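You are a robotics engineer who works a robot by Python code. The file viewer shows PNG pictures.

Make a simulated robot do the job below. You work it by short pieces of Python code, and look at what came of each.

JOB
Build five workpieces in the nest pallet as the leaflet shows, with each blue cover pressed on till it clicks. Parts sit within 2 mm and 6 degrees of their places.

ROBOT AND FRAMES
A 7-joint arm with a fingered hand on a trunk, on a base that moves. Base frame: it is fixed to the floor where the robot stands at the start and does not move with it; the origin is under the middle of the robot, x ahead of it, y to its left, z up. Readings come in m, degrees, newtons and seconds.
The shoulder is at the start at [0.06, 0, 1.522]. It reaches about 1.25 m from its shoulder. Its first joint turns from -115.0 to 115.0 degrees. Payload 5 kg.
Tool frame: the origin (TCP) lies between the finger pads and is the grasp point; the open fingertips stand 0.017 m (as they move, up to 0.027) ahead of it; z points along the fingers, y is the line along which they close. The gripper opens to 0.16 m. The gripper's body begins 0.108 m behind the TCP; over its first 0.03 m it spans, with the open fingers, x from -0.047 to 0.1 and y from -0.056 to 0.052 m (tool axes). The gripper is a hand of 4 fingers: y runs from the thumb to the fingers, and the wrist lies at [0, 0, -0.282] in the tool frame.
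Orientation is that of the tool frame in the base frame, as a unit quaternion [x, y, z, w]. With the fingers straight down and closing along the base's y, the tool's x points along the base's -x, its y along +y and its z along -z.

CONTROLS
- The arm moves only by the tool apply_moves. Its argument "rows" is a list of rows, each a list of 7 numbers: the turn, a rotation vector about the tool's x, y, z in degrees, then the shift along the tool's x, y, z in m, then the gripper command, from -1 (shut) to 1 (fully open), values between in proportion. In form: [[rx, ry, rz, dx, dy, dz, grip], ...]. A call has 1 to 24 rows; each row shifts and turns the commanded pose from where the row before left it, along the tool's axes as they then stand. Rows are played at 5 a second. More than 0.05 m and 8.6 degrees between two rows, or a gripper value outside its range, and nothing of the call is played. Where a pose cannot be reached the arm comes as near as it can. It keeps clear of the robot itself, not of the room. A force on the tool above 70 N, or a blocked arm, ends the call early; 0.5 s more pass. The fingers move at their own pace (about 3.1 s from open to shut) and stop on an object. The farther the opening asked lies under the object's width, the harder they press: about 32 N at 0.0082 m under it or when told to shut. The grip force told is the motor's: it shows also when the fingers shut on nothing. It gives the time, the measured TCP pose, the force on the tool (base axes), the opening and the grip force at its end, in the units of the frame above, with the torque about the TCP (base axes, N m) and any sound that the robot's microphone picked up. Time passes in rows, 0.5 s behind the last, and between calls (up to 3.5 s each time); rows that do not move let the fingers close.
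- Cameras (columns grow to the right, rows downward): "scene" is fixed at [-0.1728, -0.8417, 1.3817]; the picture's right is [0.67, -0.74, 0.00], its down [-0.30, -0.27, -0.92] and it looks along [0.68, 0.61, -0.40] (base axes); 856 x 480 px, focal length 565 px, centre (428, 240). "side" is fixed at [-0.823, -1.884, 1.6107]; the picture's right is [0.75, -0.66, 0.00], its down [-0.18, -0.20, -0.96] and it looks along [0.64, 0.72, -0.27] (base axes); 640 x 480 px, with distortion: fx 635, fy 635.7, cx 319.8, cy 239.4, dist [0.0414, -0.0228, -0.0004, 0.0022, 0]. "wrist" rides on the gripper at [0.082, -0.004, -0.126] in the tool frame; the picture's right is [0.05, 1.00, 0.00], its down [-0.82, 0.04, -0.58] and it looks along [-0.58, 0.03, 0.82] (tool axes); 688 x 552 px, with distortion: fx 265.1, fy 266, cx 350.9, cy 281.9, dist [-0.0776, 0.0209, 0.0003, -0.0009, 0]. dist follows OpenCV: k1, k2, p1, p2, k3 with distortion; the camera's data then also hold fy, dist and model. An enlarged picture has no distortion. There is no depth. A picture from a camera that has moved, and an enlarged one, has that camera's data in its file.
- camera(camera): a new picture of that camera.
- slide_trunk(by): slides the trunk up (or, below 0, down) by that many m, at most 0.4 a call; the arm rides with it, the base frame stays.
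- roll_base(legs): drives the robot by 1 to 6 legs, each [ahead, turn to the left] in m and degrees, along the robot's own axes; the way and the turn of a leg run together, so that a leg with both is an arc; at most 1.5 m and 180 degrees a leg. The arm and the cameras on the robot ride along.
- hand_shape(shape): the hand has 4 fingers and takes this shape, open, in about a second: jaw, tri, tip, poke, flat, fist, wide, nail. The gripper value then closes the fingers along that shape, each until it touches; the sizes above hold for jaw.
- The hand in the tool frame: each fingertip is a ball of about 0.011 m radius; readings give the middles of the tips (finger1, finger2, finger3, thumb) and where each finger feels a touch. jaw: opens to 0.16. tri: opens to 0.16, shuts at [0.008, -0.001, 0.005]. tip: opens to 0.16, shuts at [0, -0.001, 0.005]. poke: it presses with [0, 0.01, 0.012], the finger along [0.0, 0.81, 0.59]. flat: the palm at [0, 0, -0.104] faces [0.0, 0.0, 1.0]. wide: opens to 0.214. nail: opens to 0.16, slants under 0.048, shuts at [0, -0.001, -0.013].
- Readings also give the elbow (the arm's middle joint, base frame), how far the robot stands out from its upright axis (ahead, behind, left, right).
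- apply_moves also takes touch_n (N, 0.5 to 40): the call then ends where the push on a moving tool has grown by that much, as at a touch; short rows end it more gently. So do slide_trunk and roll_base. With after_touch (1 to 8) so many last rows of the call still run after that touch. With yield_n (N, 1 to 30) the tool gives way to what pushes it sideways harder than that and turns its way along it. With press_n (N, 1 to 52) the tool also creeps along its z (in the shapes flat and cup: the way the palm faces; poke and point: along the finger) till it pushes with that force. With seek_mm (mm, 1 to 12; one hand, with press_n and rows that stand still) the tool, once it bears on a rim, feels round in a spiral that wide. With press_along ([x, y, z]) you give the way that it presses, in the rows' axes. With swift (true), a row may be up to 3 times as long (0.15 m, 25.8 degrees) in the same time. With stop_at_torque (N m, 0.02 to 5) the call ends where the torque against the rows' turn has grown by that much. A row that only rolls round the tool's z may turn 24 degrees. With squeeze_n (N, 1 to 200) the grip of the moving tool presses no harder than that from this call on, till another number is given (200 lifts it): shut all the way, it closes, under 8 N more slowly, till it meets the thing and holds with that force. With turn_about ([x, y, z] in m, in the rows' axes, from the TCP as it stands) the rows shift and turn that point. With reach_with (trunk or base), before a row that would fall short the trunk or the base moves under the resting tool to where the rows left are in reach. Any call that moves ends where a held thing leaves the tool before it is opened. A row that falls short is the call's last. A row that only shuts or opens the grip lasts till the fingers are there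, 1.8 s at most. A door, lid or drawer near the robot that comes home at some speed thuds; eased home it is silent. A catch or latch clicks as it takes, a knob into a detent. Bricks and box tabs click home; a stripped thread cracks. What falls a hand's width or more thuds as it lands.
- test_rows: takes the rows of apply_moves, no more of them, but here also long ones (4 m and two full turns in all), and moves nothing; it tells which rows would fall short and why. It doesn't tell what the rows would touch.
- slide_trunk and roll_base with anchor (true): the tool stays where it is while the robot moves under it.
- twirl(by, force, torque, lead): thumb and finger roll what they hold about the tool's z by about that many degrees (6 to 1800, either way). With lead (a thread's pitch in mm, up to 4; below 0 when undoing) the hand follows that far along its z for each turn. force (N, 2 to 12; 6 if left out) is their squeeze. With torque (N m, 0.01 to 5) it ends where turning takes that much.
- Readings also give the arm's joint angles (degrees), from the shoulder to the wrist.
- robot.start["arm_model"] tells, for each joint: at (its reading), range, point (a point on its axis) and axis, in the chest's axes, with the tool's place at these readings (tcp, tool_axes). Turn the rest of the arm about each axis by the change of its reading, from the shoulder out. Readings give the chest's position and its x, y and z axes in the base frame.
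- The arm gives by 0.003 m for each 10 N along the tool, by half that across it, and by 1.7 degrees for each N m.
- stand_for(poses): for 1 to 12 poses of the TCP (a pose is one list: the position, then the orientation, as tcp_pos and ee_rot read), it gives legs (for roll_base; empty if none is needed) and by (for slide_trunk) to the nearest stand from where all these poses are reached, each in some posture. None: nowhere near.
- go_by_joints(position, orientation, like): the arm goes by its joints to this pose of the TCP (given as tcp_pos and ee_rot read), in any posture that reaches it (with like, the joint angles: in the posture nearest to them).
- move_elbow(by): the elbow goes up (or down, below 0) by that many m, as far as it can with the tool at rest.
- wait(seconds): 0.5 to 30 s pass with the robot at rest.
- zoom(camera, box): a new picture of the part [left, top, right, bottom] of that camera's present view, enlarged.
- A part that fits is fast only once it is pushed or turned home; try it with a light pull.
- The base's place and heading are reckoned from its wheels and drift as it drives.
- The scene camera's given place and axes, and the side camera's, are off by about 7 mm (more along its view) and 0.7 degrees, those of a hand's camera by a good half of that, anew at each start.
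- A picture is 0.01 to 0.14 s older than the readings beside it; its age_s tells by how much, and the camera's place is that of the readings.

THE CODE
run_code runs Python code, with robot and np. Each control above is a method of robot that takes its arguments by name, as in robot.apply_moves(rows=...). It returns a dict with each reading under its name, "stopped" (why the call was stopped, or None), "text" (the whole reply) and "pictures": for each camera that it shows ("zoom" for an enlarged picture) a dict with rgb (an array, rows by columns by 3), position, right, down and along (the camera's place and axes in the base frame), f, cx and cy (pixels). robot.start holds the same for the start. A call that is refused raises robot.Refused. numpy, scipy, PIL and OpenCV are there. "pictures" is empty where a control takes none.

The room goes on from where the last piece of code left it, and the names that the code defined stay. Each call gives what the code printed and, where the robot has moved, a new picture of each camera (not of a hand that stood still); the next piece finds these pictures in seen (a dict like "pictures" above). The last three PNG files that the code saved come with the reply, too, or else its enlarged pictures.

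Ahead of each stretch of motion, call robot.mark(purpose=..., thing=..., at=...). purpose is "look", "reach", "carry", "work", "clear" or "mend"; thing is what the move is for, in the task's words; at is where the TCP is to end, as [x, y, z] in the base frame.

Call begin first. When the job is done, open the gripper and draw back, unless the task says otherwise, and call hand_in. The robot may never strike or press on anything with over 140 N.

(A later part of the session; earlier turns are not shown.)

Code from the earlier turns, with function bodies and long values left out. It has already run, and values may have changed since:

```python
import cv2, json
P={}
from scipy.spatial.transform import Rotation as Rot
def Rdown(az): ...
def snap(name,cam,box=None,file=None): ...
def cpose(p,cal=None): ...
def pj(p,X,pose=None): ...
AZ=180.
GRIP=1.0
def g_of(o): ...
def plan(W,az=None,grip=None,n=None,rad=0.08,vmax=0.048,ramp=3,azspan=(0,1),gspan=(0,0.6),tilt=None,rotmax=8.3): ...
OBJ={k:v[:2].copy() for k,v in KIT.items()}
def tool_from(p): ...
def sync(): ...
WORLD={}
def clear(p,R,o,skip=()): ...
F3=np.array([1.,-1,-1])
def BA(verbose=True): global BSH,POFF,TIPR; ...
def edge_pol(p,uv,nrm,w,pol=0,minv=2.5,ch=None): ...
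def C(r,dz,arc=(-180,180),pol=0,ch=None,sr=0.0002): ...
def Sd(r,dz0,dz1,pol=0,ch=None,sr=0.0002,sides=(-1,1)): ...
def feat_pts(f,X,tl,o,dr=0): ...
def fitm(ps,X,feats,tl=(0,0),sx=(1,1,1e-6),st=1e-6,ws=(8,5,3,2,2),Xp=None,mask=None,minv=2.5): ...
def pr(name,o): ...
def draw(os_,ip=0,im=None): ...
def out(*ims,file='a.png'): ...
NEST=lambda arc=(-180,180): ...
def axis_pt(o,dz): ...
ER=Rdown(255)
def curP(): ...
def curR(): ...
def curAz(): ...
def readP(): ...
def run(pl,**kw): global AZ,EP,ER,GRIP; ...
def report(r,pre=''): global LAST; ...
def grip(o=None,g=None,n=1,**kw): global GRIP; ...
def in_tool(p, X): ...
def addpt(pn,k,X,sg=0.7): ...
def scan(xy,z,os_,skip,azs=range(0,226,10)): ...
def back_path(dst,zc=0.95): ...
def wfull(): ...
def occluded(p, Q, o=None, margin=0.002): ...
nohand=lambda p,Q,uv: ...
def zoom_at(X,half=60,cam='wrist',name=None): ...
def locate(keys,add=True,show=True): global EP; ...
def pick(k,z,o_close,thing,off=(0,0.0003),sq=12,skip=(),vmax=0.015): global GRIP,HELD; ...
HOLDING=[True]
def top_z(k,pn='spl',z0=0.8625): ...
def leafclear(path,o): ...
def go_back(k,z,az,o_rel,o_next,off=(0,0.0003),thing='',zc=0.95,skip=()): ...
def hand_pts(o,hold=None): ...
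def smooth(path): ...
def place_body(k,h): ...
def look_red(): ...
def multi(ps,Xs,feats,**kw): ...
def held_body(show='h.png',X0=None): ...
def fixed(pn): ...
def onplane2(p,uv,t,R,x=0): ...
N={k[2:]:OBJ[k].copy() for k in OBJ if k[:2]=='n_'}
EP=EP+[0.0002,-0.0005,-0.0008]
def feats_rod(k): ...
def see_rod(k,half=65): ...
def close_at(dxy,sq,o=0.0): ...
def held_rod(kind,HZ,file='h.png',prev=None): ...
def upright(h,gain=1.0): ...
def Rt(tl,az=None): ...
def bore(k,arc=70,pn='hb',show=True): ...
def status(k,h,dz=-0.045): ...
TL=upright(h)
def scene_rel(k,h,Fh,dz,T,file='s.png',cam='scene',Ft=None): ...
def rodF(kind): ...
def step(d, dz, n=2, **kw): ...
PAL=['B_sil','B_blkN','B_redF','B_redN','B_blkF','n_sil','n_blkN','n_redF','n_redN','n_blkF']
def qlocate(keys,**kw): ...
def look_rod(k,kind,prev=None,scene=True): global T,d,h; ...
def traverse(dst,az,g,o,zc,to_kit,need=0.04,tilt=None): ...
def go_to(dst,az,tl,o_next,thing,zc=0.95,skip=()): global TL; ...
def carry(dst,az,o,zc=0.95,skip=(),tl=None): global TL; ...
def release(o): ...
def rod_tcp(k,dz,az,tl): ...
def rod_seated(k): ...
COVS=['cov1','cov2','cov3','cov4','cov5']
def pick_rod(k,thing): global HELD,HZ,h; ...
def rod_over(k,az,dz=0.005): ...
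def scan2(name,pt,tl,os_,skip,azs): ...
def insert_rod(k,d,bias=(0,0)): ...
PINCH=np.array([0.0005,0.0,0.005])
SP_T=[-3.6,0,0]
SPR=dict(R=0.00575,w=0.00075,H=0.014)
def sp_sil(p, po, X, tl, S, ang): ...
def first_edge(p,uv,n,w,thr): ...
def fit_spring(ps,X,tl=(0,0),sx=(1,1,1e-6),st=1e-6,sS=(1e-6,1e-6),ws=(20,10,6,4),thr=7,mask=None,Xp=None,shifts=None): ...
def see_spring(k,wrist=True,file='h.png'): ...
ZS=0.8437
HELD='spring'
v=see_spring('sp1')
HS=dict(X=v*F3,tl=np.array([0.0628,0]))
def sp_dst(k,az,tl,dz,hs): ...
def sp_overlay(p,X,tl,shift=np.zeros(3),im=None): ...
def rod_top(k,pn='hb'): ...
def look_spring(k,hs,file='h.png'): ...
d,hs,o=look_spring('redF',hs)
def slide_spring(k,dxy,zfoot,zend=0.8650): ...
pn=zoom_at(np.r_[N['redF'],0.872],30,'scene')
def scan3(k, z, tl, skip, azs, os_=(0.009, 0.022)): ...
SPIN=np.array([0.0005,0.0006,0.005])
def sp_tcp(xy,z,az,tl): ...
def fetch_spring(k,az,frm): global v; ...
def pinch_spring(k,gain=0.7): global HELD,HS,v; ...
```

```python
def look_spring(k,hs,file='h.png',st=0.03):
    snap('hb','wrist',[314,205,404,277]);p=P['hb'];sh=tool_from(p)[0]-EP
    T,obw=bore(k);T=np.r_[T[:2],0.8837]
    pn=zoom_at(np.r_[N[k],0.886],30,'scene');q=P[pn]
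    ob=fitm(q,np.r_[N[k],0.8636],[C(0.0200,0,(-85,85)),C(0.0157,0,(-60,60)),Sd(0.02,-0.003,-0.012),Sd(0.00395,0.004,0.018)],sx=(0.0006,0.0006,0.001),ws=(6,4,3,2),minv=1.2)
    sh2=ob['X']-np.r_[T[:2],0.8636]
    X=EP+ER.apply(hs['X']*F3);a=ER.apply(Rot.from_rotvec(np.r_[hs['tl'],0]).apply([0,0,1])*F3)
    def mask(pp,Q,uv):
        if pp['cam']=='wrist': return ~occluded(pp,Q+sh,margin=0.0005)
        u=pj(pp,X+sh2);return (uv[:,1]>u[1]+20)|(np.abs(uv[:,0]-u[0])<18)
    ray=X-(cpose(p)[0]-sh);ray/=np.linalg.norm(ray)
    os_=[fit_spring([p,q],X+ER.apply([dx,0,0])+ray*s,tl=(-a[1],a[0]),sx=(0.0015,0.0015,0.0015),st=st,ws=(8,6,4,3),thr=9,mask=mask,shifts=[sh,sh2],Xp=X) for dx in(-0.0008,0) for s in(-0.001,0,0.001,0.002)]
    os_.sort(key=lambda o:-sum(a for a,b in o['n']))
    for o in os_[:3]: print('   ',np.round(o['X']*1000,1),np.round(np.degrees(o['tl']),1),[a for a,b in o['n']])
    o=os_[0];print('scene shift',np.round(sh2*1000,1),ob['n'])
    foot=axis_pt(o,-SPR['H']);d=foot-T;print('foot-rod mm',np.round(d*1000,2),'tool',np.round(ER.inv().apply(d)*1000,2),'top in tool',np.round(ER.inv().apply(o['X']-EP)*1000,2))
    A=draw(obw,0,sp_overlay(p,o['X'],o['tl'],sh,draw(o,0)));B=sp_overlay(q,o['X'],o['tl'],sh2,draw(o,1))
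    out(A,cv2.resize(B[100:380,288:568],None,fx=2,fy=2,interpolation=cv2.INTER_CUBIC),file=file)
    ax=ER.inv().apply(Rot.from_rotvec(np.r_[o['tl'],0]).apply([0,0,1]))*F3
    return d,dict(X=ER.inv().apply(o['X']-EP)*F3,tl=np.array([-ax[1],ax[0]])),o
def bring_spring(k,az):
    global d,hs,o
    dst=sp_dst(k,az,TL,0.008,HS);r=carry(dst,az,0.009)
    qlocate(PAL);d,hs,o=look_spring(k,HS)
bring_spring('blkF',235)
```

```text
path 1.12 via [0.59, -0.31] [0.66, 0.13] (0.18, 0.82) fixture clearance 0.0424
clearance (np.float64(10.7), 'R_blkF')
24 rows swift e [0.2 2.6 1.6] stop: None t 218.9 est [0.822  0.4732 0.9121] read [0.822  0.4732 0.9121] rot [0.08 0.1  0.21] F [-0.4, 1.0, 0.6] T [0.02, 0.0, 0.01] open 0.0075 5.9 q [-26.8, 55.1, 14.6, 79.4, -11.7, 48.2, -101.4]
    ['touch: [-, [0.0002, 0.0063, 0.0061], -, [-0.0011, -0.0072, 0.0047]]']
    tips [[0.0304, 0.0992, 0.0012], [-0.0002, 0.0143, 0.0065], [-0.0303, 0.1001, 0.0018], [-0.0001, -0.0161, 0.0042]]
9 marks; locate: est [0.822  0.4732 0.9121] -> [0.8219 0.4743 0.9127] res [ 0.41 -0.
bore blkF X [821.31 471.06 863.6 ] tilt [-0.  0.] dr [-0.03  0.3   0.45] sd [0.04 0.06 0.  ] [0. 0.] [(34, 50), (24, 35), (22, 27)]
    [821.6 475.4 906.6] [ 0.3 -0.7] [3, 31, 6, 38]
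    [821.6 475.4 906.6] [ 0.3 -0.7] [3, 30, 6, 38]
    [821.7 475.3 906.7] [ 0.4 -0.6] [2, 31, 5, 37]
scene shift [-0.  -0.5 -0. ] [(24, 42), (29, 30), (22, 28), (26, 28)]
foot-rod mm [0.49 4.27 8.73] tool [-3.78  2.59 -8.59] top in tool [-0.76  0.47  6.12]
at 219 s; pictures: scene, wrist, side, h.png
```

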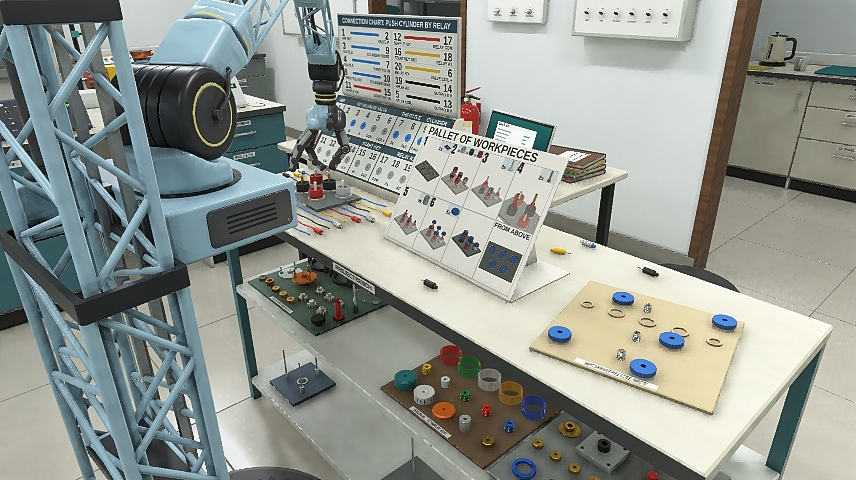

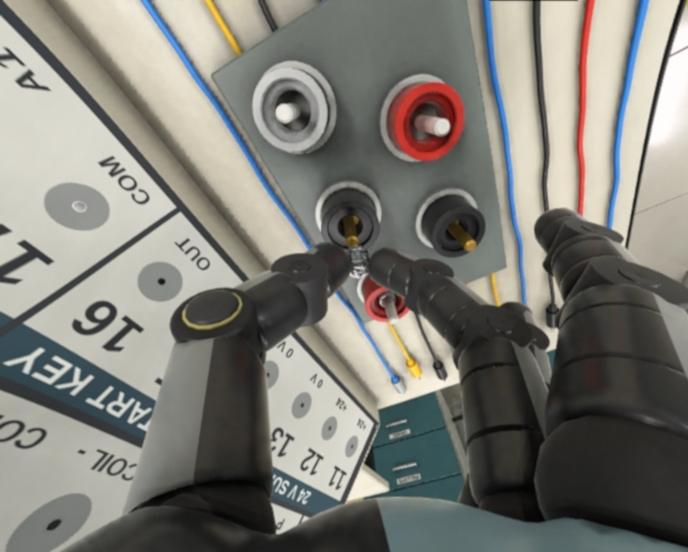

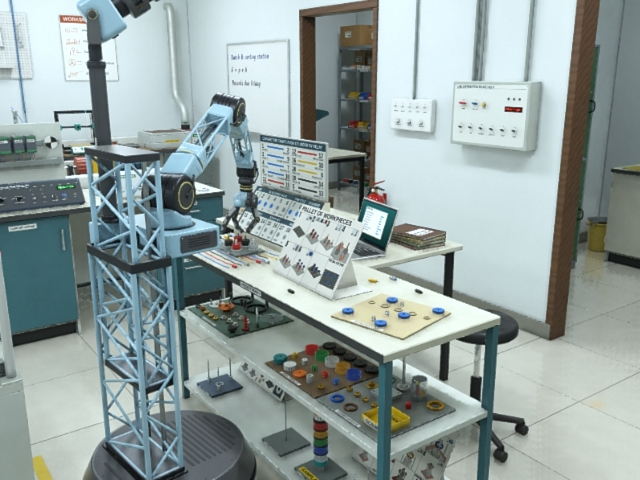

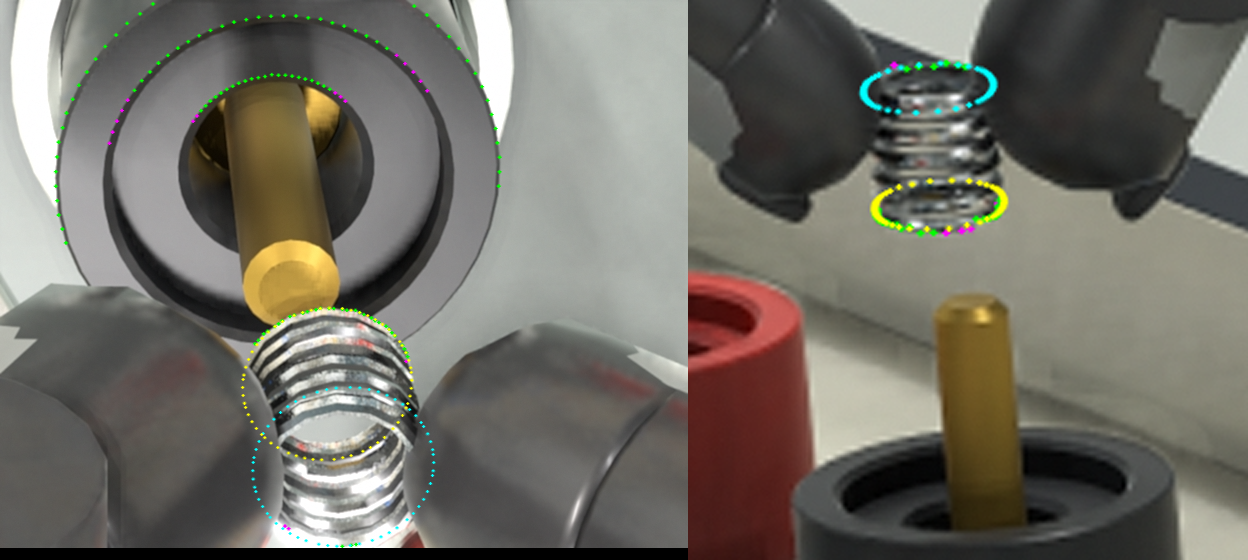

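```python
def near_spring(k):
    global d,hs,o
    robot.mark(purpose='carry',thing='spring',at=np.r_[N[k],0.885].tolist())
    dm=d+0.3*(o['X']-axis_pt(o,-SPR['H']))*[1,1,0];dm[:2]*=0.92
    r=step(dm,0.0012,n=3)
    qlocate(PAL);d,hs,o=look_spring(k,hs)
near_spring('blkF')
```

```text
3 rows e [ 1.4 -2.7 -1. ] stop: None t 219.9 est [0.8216 0.4701 0.9051] read [0.8229 0.4677 0.9042] rot [0.21 0.02 0.19] F [-0.6, -0.1, -0.3] T [-0.02, 0.03, 0.03] open 0.0075 5.0 q [-26.4, 55.3, 14.6, 80.1, -11.9, 47.3, -101.6]
    ['touch: [-, [0.0, 0.0066, 0.006], -, [-0.0009, -0.0074, 0.0052]]']
8 marks; locate: est [0.8216 0.4701 0.9051] -> [0.8218 0.4685 0.9053] res [ 0.45  0.
bore blkF X [821.28 471.16 863.6 ] tilt [-0.  0.] dr [-0.02  0.27  0.41] sd [0.04 0.05 0.  ] [0. 0.] [(44, 50), (21, 35), (19, 27)]
    [821.8 470.1 899.4] [ 0.3 -0.3] [2, 27, 5, 45]
    [821.5 470.1 899.4] [-0.1 -0.6] [2, 25, 5, 45]
    [821.4 469.5 899.5] [ 0.1 -0.8] [3, 30, 6, 36]
scene shift [ 0.1 -0.6 -0. ] [(24, 42), (29, 30), (22, 28), (27, 28)]
foot-rod mm [ 0.66 -1.07  1.47] tool [ 0.49 -1.06 -1.54] top in tool [-1.29  0.57  5.92]
at 220 s; pictures: scene, wrist, side, h.png
```

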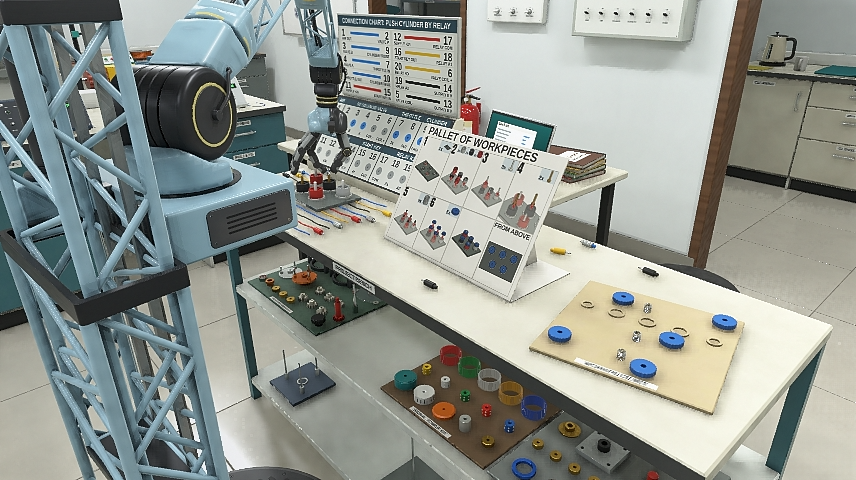

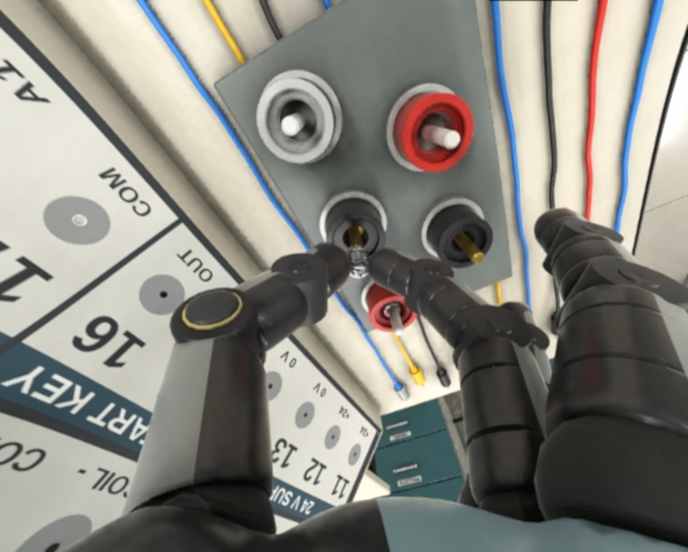

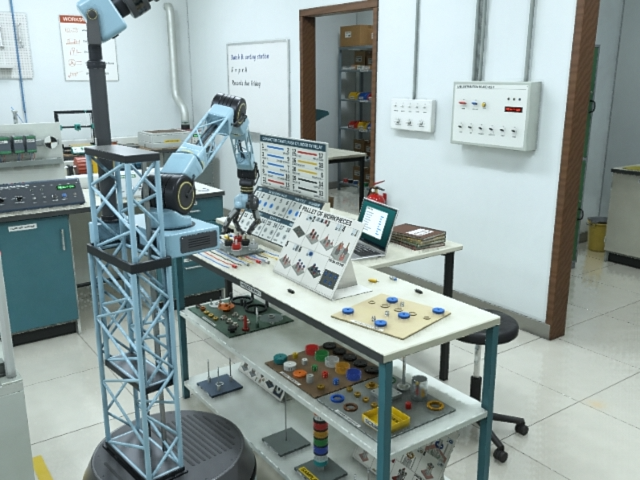

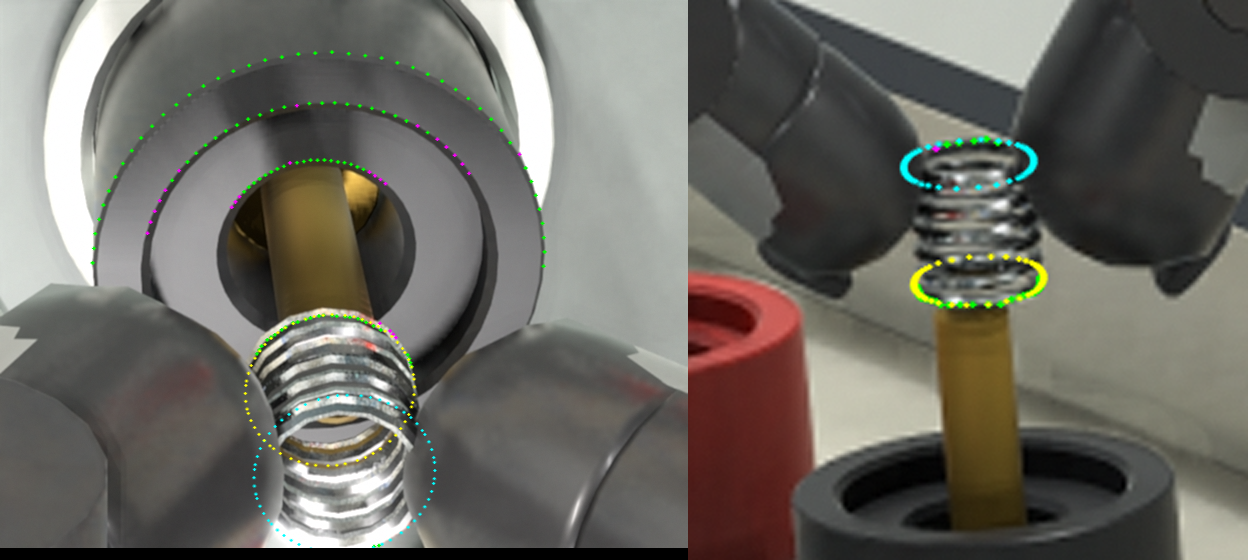

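```python
r=slide_spring('blkF',np.array([0.0003,-0.0014])*0.7,0.8837+d[2])
```

```text
8 rows e [ 0.3 -2.1 -2.7] stop: None t 221.8 est [0.8216 0.4692 0.8847] read [0.8219 0.4673 0.8824] rot [0.12 0.08 0.3 ] F [-0.3, -0.7, 1.2] T [0.0, -0.03, 0.05] open 0.0075 5.8 q [-26.5, 57.0, 14.4, 79.9, -12.3, 45.9, -101.5]
    ['touch: [-, [-0.0002, 0.0065, 0.0055], -, [-0.0018, -0.008, 0.0055]]']
at 222 s; pictures: scene, wrist, side, a.png
```

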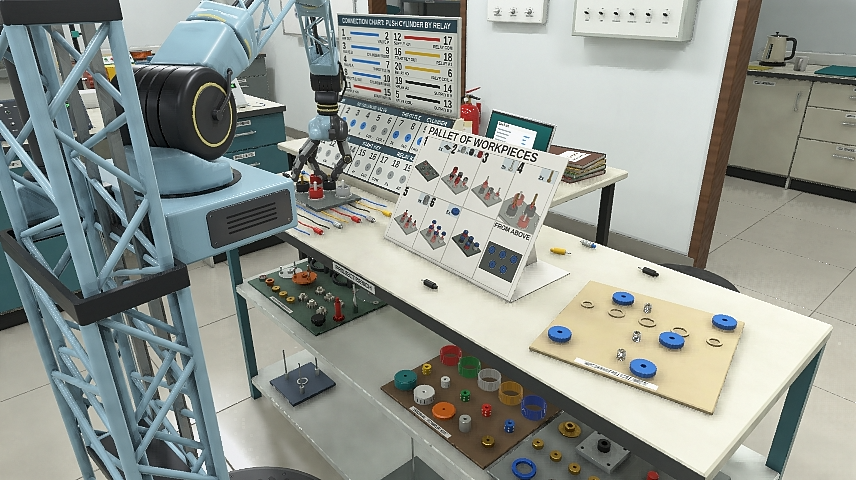

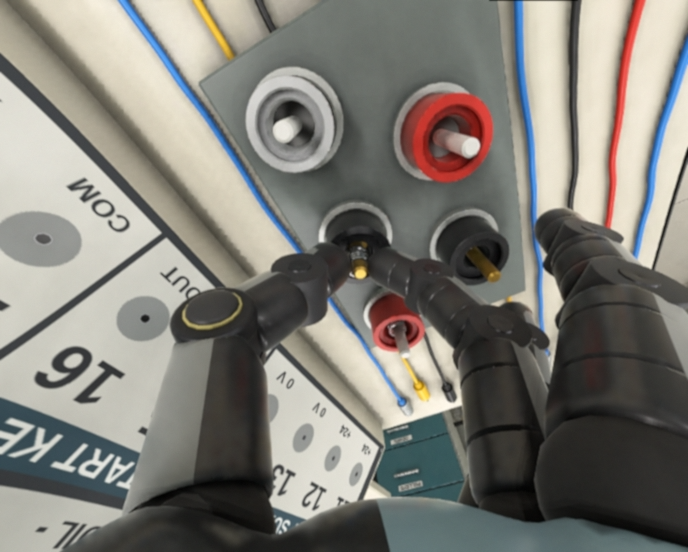

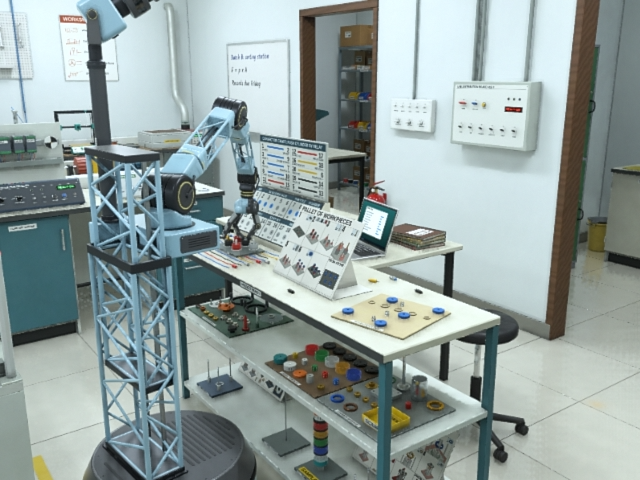

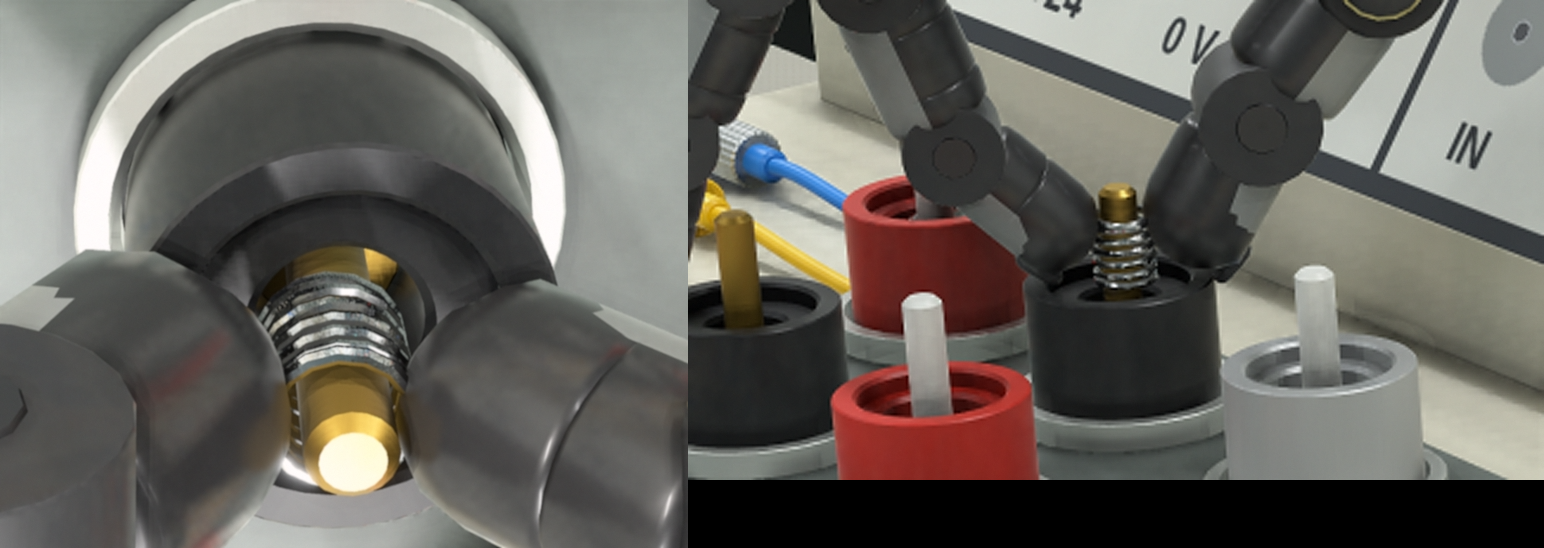

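```python
def drop_spring(k):
    release(0.021)
    snap('pl','wrist',[308,205,410,287]);pn=zoom_at(np.r_[N[k],0.872],30,'scene');out(P['pl']['rgb'],P[pn]['rgb'])
drop_spring('blkF')
for k in ['sp3','sp4','sp5']: scan3(k,0.8438,SP_T,[k],range(40,221,10))
```

```text
grip stop: None t 223.6 est [0.8216 0.4692 0.8847] read [0.8219 0.4674 0.8825] rot [0.1  0.06 0.3 ] F [0.4, -0.9, 0.0] T [0.01, 0.01, 0.02] open 0.0215 0.1 q [-26.5, 57.0, 14.4, 79.9, -12.3, 45.9, -101.5]
    ['mean force: [-0.03, -0.15, -0.1]']
    tips [[0.0298, 0.1241, -0.014], [0.0002, 0.021, 0.0048], [-0.0294, 0.1236, -0.0134], [0.0001, -0.0229, 0.0043]]
sp3 40:3/5 50:4/6 60:7/7 70:8/5 80:-1/-2 90:-3/-4 100:4/6 110:-1/1 120:-3/-7 130:3/1 140:-1/0 150:6/5 160:8/5 170:6/6 180:5/9 190:2/7 200:-1/-1 210:0/4 220:1/6
sp4 40:-1/-4 50:-1/-4 60:-1/-2 70:-1/-1 80:-1/-4 90:-1/-4 100:5/3 110:2/2 120:-2/0 130:-5/-2 140:-8/-4 150:-10/-5 160:-10/-6 170:-10/-6 180:-9/-5 190:-8/-4 200:-5/-4 210:-1/-4 220:2/2
sp5 40:-1/-1 50:9/9 60:6/7 70:2/4 80:0/2 90:-1/1 100:-6/0 110:-7/-2 120:-7/-1 130:-3/0 140:0/2 150:1/4 160:0/4 170:-1/3 180:-1/3 190:0/2 200:1/2 210:4/7 220:5/2
at 224 s; pictures: scene, wrist, side, a.png
```

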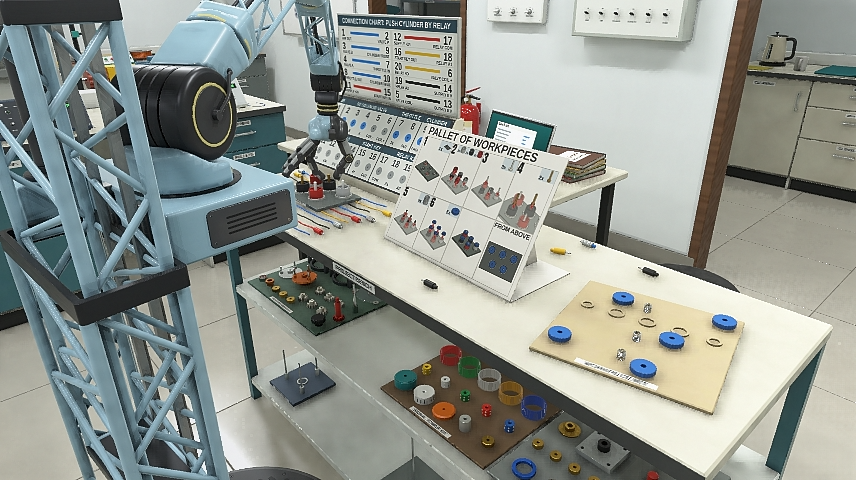

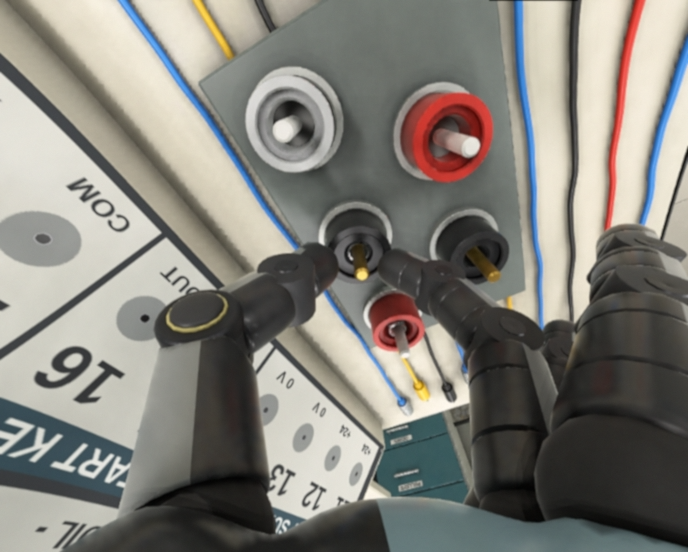

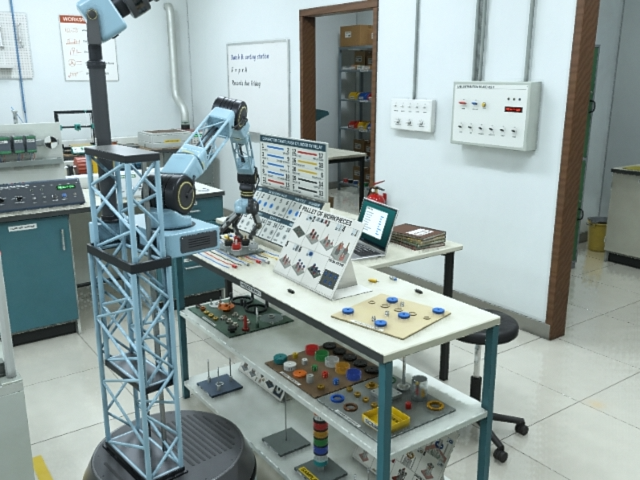

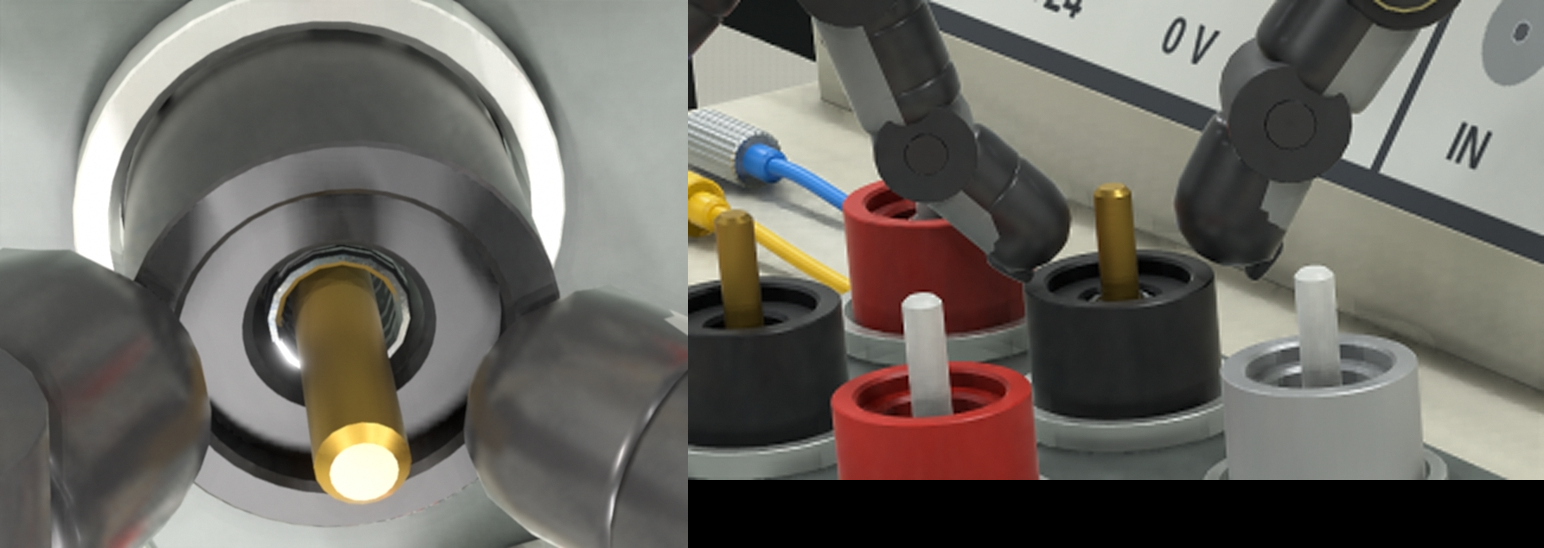

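```python
OBJ['sp3']=np.array([0.6675,-0.5531]);OBJ['sp4']=np.array([0.6003,-0.5562]);OBJ['sp5']=np.array([0.7718,-0.5289])
for k in ['sp3','sp4','sp5']: WORLD[k]=(OBJ[k],0.007,0.8445)
fetch_spring('sp3',172,'blkF')
```

```text
path 1.176 via [0.66, 0.13] [0.59, -0.38] (0.18, 0.82) fixture clearance 0.0424
clearance (np.float64(12.2), 'sp3')
24 rows swift e [-0.8 -1.5 -2.5] stop: None t 228.8 est [ 0.6671 -0.5556  0.8672] read [ 0.6671 -0.5556  0.8671] rot [ 0.03 -0.02  0.25] F [1.3, 0.6, -0.2] T [-0.01, 0.03, -0.02] open 0.0214 0.0 q [52.0, 53.3, 2.3, 89.0, 1.1, 40.2, -133.2]
3 marks; locate: est [ 0.6671 -0.5556  0.8672] -> [ 0.6671 -0.5551  0.8671] res [ 0.
sp3 scene X [ 666.7  -553.64  843.7 ] tilt [-0. -0.] dr [ 5.97 14.2 ] sd [0.17 0.09 0.  ] [0. 0.] [(23, 45), (24, 45)]
sp3 wrist X [ 667.78 -552.85  843.7 ] tilt [0. 0.] dr [ 5.97 14.2 ] sd [0.05 0.04 0.  ] [0. 0.] [(29, 47), (36, 43)]
  top in tool [-0.36  0.85 23.53]
  vs map [0.3 0.3]
4 rows e [-0.3 -0.3  0.7] stop: None t 230.0 est [ 0.6681 -0.5539  0.8489] read [ 0.6678 -0.5541  0.8495] rot [ 0.07 -0.05  0.23] F [-0.7, 0.2, 0.7] T [0.04, 0.01, 0.01] open 0.0214 0.0 q [52.0, 54.8, 2.4, 88.7, 0.9, 38.9, -133.1]
2 marks; locate: est [ 0.6681 -0.5539  0.8489] -> [ 0.6681 -0.5542  0.8493] res [ 0.
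sp3 scene X [ 667.68 -552.89  843.7 ] tilt [0. 0.] dr [ 5.97 14.2 ] sd [0.14 0.08 0.  ] [0. 0.] [(37, 45), (37, 45)]
sp3 wrist X [ 667.75 -552.86  843.7 ] tilt [-0.  0.] dr [ 5.97 14.2 ] sd [0.04 0.04 0.  ] [0. 0.] [(27, 47), (35, 43)]
  top in tool [0.58 0.91 5.65]
[[0.0301, 0.124, -0.0154], [0.0002, 0.021, 0.0048], [-0.0297, 0.1246, -0.0154], [0.0001, -0.0229, 0.0043]]
at 230 s; pictures: scene, wrist, side, h.png
```

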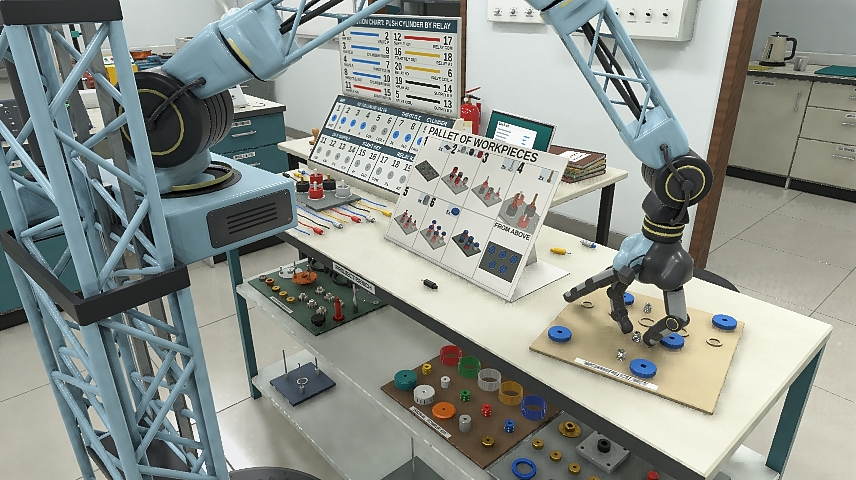

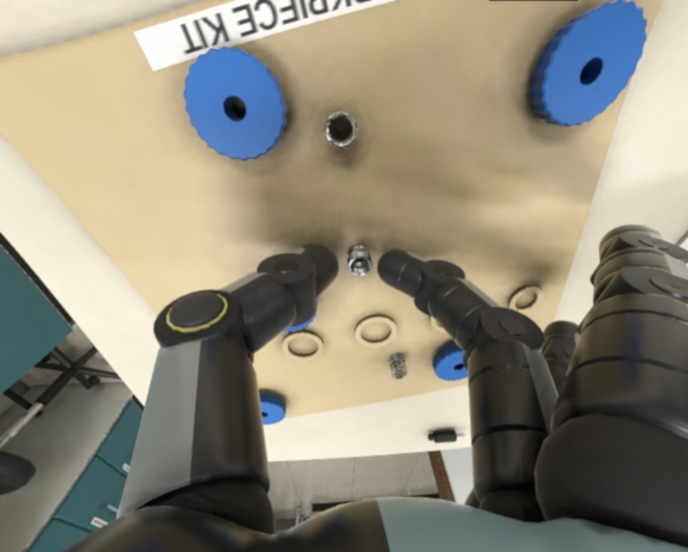

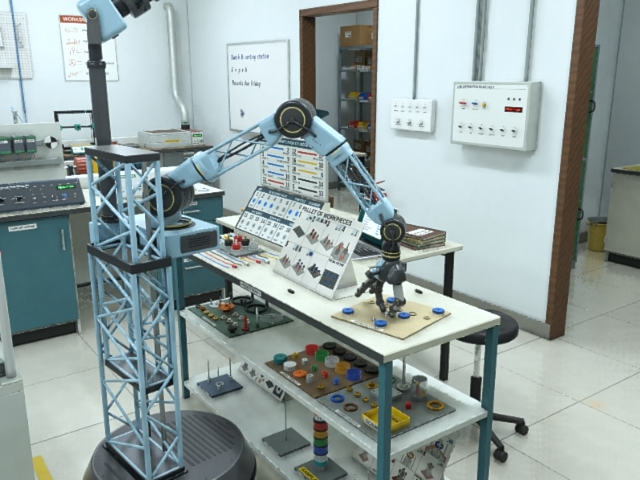

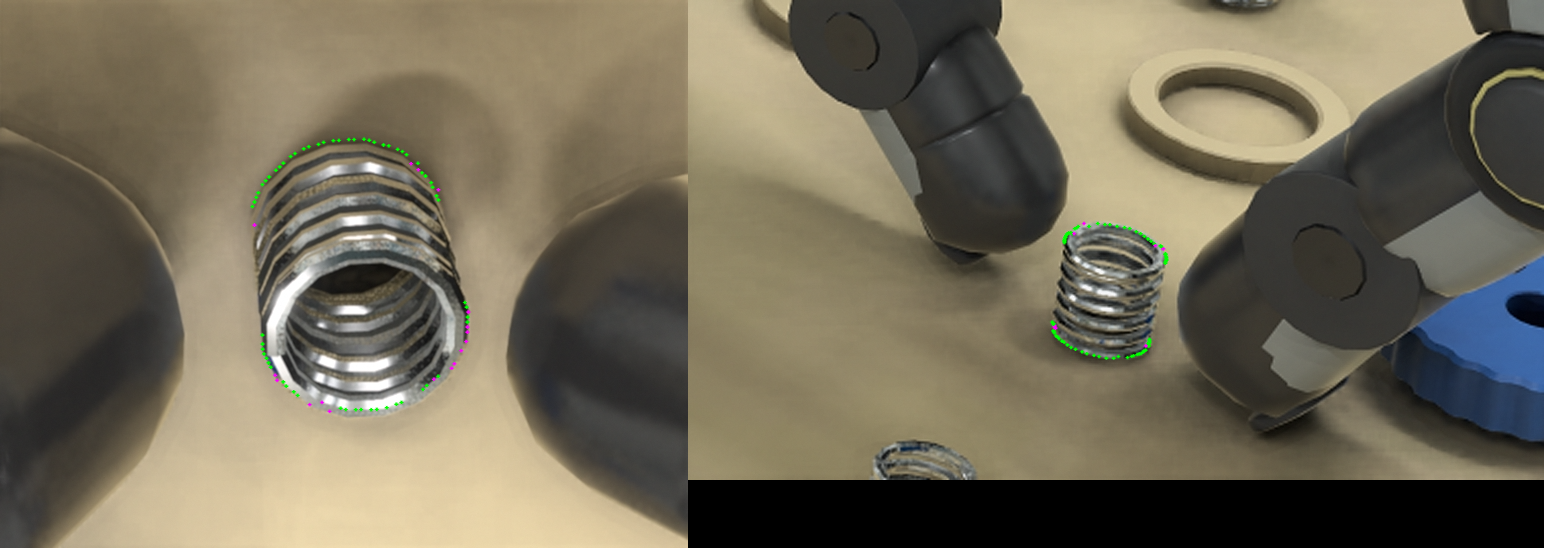

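```python
pinch_spring('sp3',0)
```

```text
trim [0. 0. 0.]
1 rows e [-0.3  0.2  0.4] stop: None t 231.3 est [ 0.6681 -0.5542  0.8493] read [ 0.6679 -0.554   0.8497] rot [ 0.09 -0.06  0.22] F [-0.2, 0.1, 0.8] T [-0.03, -0.01, 0.0] open 0.0092 4.9 q [52.0, 54.8, 2.4, 88.7, 0.9, 38.9, -133.1]
    ['mean force: [-0.02, 0.02, 0.26]', 'touch: [-, [0.0005, 0.006, 0.0067], -, [-0.0003, -0.007, 0.0079]]']
    tips [[0.0298, 0.1153, -0.0074], [0.0005, 0.0142, 0.0061], [-0.029, 0.1161, -0.0078], [0.0, -0.018, 0.004]]
2 marks; locate: est [ 0.6681 -0.5542  0.8493] -> [ 0.6683 -0.5543  0.8498] res [ 0.
sp3 scene X [ 668.83 -552.89  843.7 ] tilt [ 0. -0.] dr [ 5.97 14.2 ] sd [0.17 0.13 0.  ] [0. 0.] [(11, 45), (33, 45)]
sp3 wrist X [ 668.9  -553.22  843.7 ] tilt [0. 0.] dr [ 5.97 14.2 ] sd [0.05 0.07 0.  ] [0. 0.] [(7, 47), (29, 43)]
  top in tool [-0.44  0.8   6.19]
at 231 s; pictures: scene, wrist, side, h.png
```

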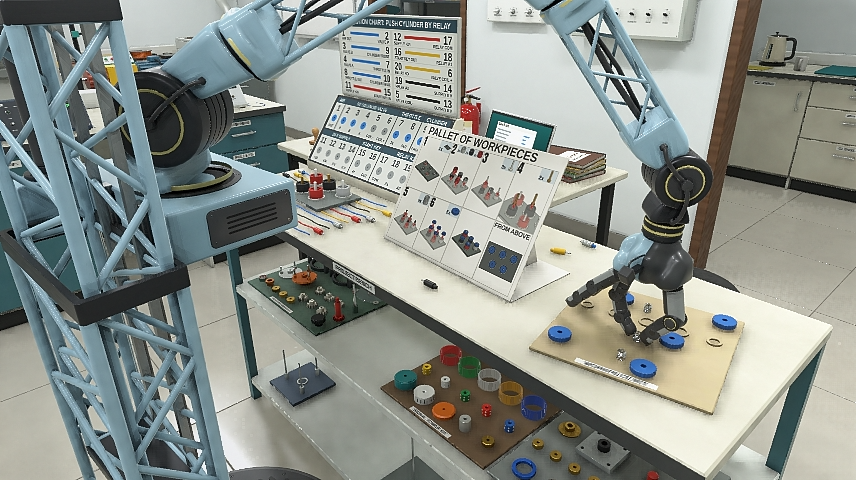

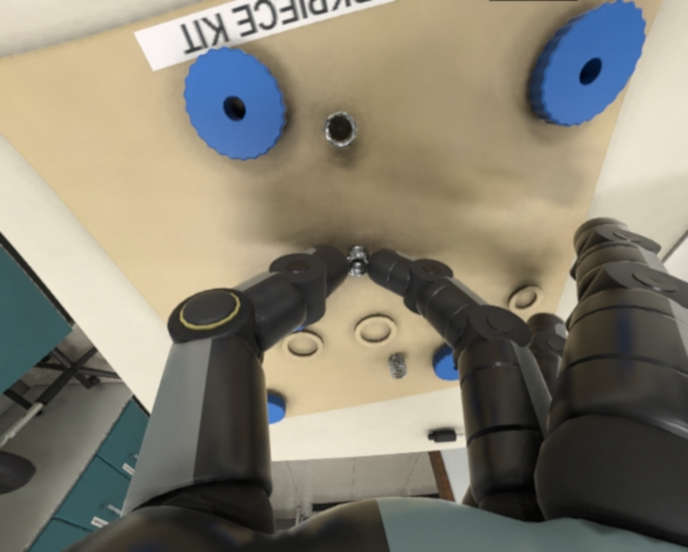

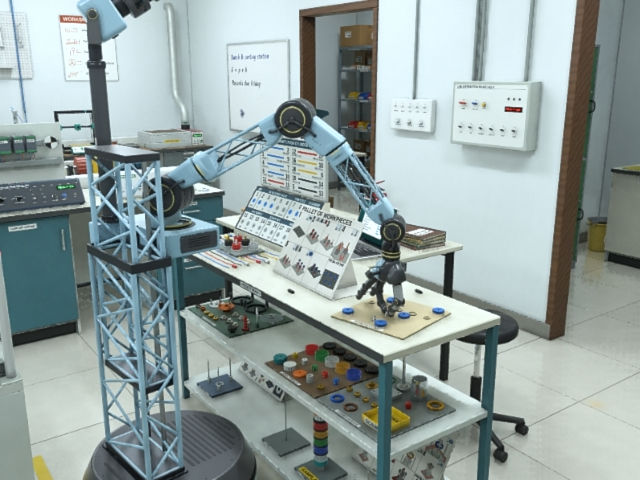

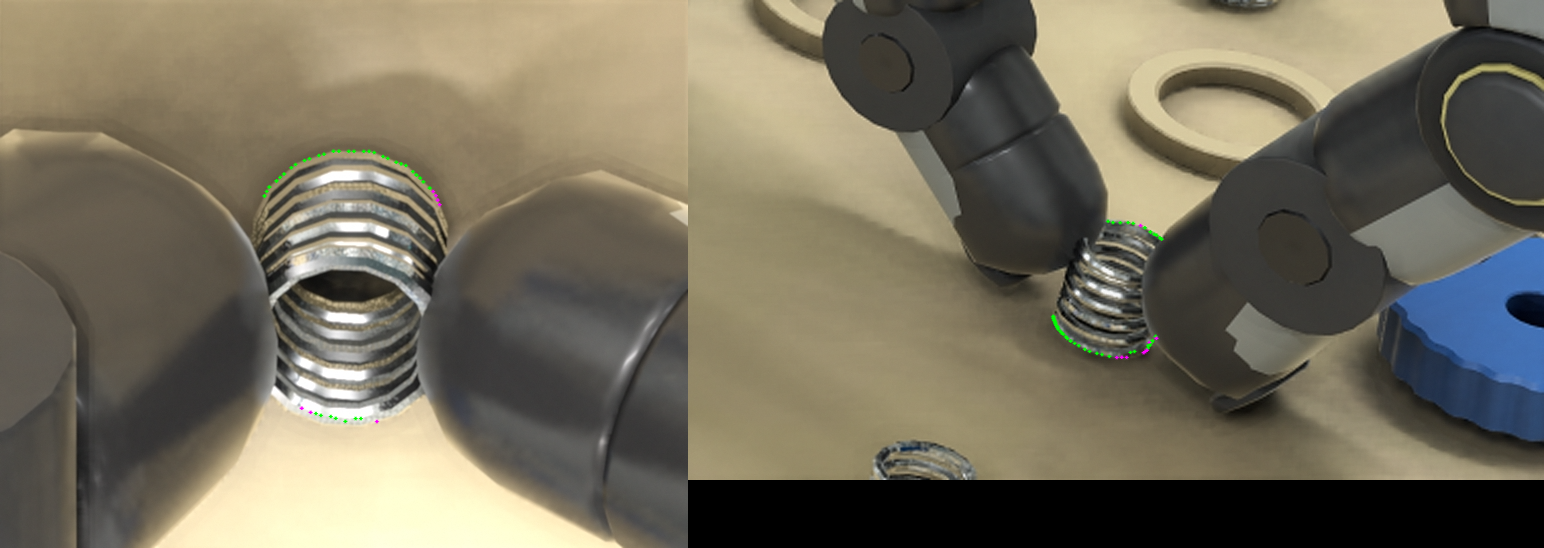

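```python
def held_spring_kit(k):
    q=P[zoom_at(np.r_[OBJ[k],0.845],25,'scene')];wfull();p=P[zoom_at(np.r_[OBJ[k],0.837],40)];sh=tool_from(p)[0]-EP
    X=np.r_[OBJ[k],ZS]
    os_=[fit_spring([p,q],X+ER.apply([0,dy,0]),tl=np.cross([0,0,1],ER.apply([0,dy,0]))[:2]/0.014,sx=(0.002,0.002,0.0005),st=0.1,ws=(8,6,4,3),thr=7,shifts=[sh,np.zeros(3)],mask=lambda pp,Q,uv:~occluded(pp,Q+(sh if pp['cam']=='wrist' else 0),margin=0.0005) if pp['cam']=='wrist' else (uv[:,1]>pj(pp,X)[1]+40)|(np.abs(uv[:,0]-pj(pp,X)[0]-10)<35)) for dy in(-0.0015,-0.0007,0,0.001)]
    os_.sort(key=lambda o:-sum(a for a,b in o['n']))
    for o in os_: 
        a=Rot.from_rotvec(np.r_[o['tl'],0]).apply([0,0,1]);print(np.round(ER.inv().apply(o['X']-EP)*1000,2),'lean (heading axes) deg',np.round(np.degrees(Rdown(AZ).inv().apply(a)[:2]),1),[a for a,b in o['n']])
    o=os_[0];out(sp_overlay(p,o['X'],o['tl'],sh,draw(o,0)),sp_overlay(q,o['X'],o['tl'],np.zeros(3),draw(o,1)),file='h.png')
    ax=ER.inv().apply(Rot.from_rotvec(np.r_[o['tl'],0]).apply([0,0,1]))*F3
    return dict(X=ER.inv().apply(o['X']-EP)*F3,tl=np.array([-ax[1],ax[0]]))
hs=held_spring_kit('sp3'); print(hs)
```

```text
[ 1.16 -0.16  5.98] lean (heading axes) deg [ 7.3 -4.9] [14, 39, 9, 31]
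[1.   0.13 6.04] lean (heading axes) deg [ 6.7 -3.5] [14, 38, 8, 28]
[0.97 0.18 6.04] lean (heading axes) deg [ 6.6 -3.2] [14, 39, 6, 28]
[0.79 1.31 6.02] lean (heading axes) deg [5.5 2.3] [12, 35, 6, 26]
{'X': array([ 0.0012,  0.0002, -0.006 ]), 'tl': array([-0.0225,  0.1274])}
at 231 s; pictures: h.png
```

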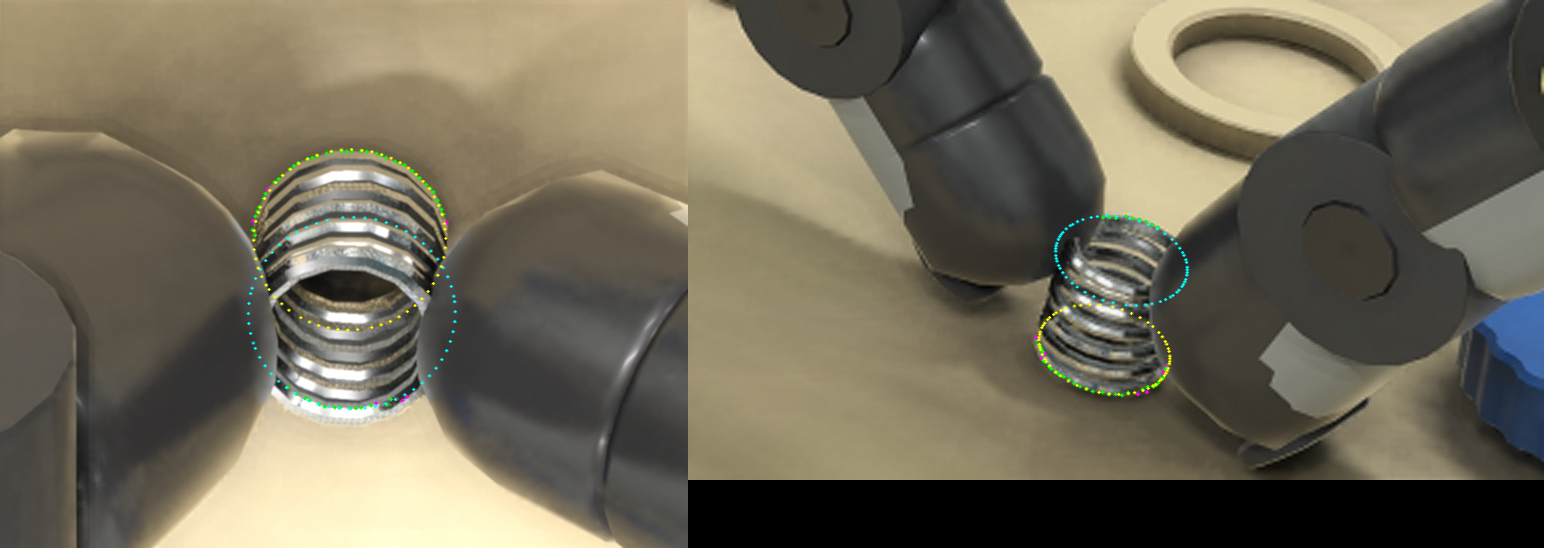

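```python
HS=dict(X=np.array([0,0.0003,-0.006]),tl=np.array([0.0,0.01]))
tl=np.array([-0.5,0,0])
dst=sp_dst('sil',234,tl,0.008,HS);r=carry(dst,234,0.009,tl=tl)
qlocate(PAL);d,hs,o=look_spring('sil',HS,st=0.05)
```

```text
path 1.104 via [0.59, -0.38] [0.66, 0.13] (0.18, 0.82) fixture clearance 0.0426
clearance (np.float64(8.8), 'hold_br1')
24 rows swift e [0.1 1.9 0.2] stop: None t 236.6 est [0.8115 0.3968 0.9121] read [0.8115 0.3968 0.9121] rot [-0.08  0.01  0.12] F [-0.3, 0.4, -0.2] T [0.04, -0.04, 0.03] open 0.0085 5.2 q [-22.5, 50.0, 14.4, 90.5, -15.7, 41.7, -100.0]
    ['touch: [-, [-0.0002, 0.0065, 0.0068], -, [-0.0003, -0.0078, 0.0077]]']
    tips [[0.0304, 0.1006, 0.0023], [0.0005, 0.0142, 0.0061], [-0.0307, 0.1004, 0.0019], [-0.0001, -0.0174, 0.0037]]
7 marks; locate: est [0.8115 0.3968 0.9121] -> [0.8119 0.3973 0.9133] res [ 0.43  0.
bore sil X [811.95 394.95 863.6 ] tilt [0. 0.] dr [-0.02  0.31 -0.09] sd [0.05 0.06 0.  ] [0. 0.] [(26, 50), (22, 35), (27, 27)]
    [812.8 398.4 906.2] [2.9 2.2] [17, 35, 4, 38]
    [812.4 397.8 906.4] [3.3 2.5] [14, 30, 3, 38]
    [812.4 397.8 906.3] [3.2 2.5] [14, 30, 2, 38]
scene shift [-0.2 -0.1 -0.2] [(29, 42), (30, 30), (26, 28), (11, 28)]
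foot-rod mm [0.26 4.22 8.35] tool [-3.57  2.34 -8.33] top in tool [-1.49 -0.16  7.08]
at 237 s; pictures: scene, wrist, side, h.png
```

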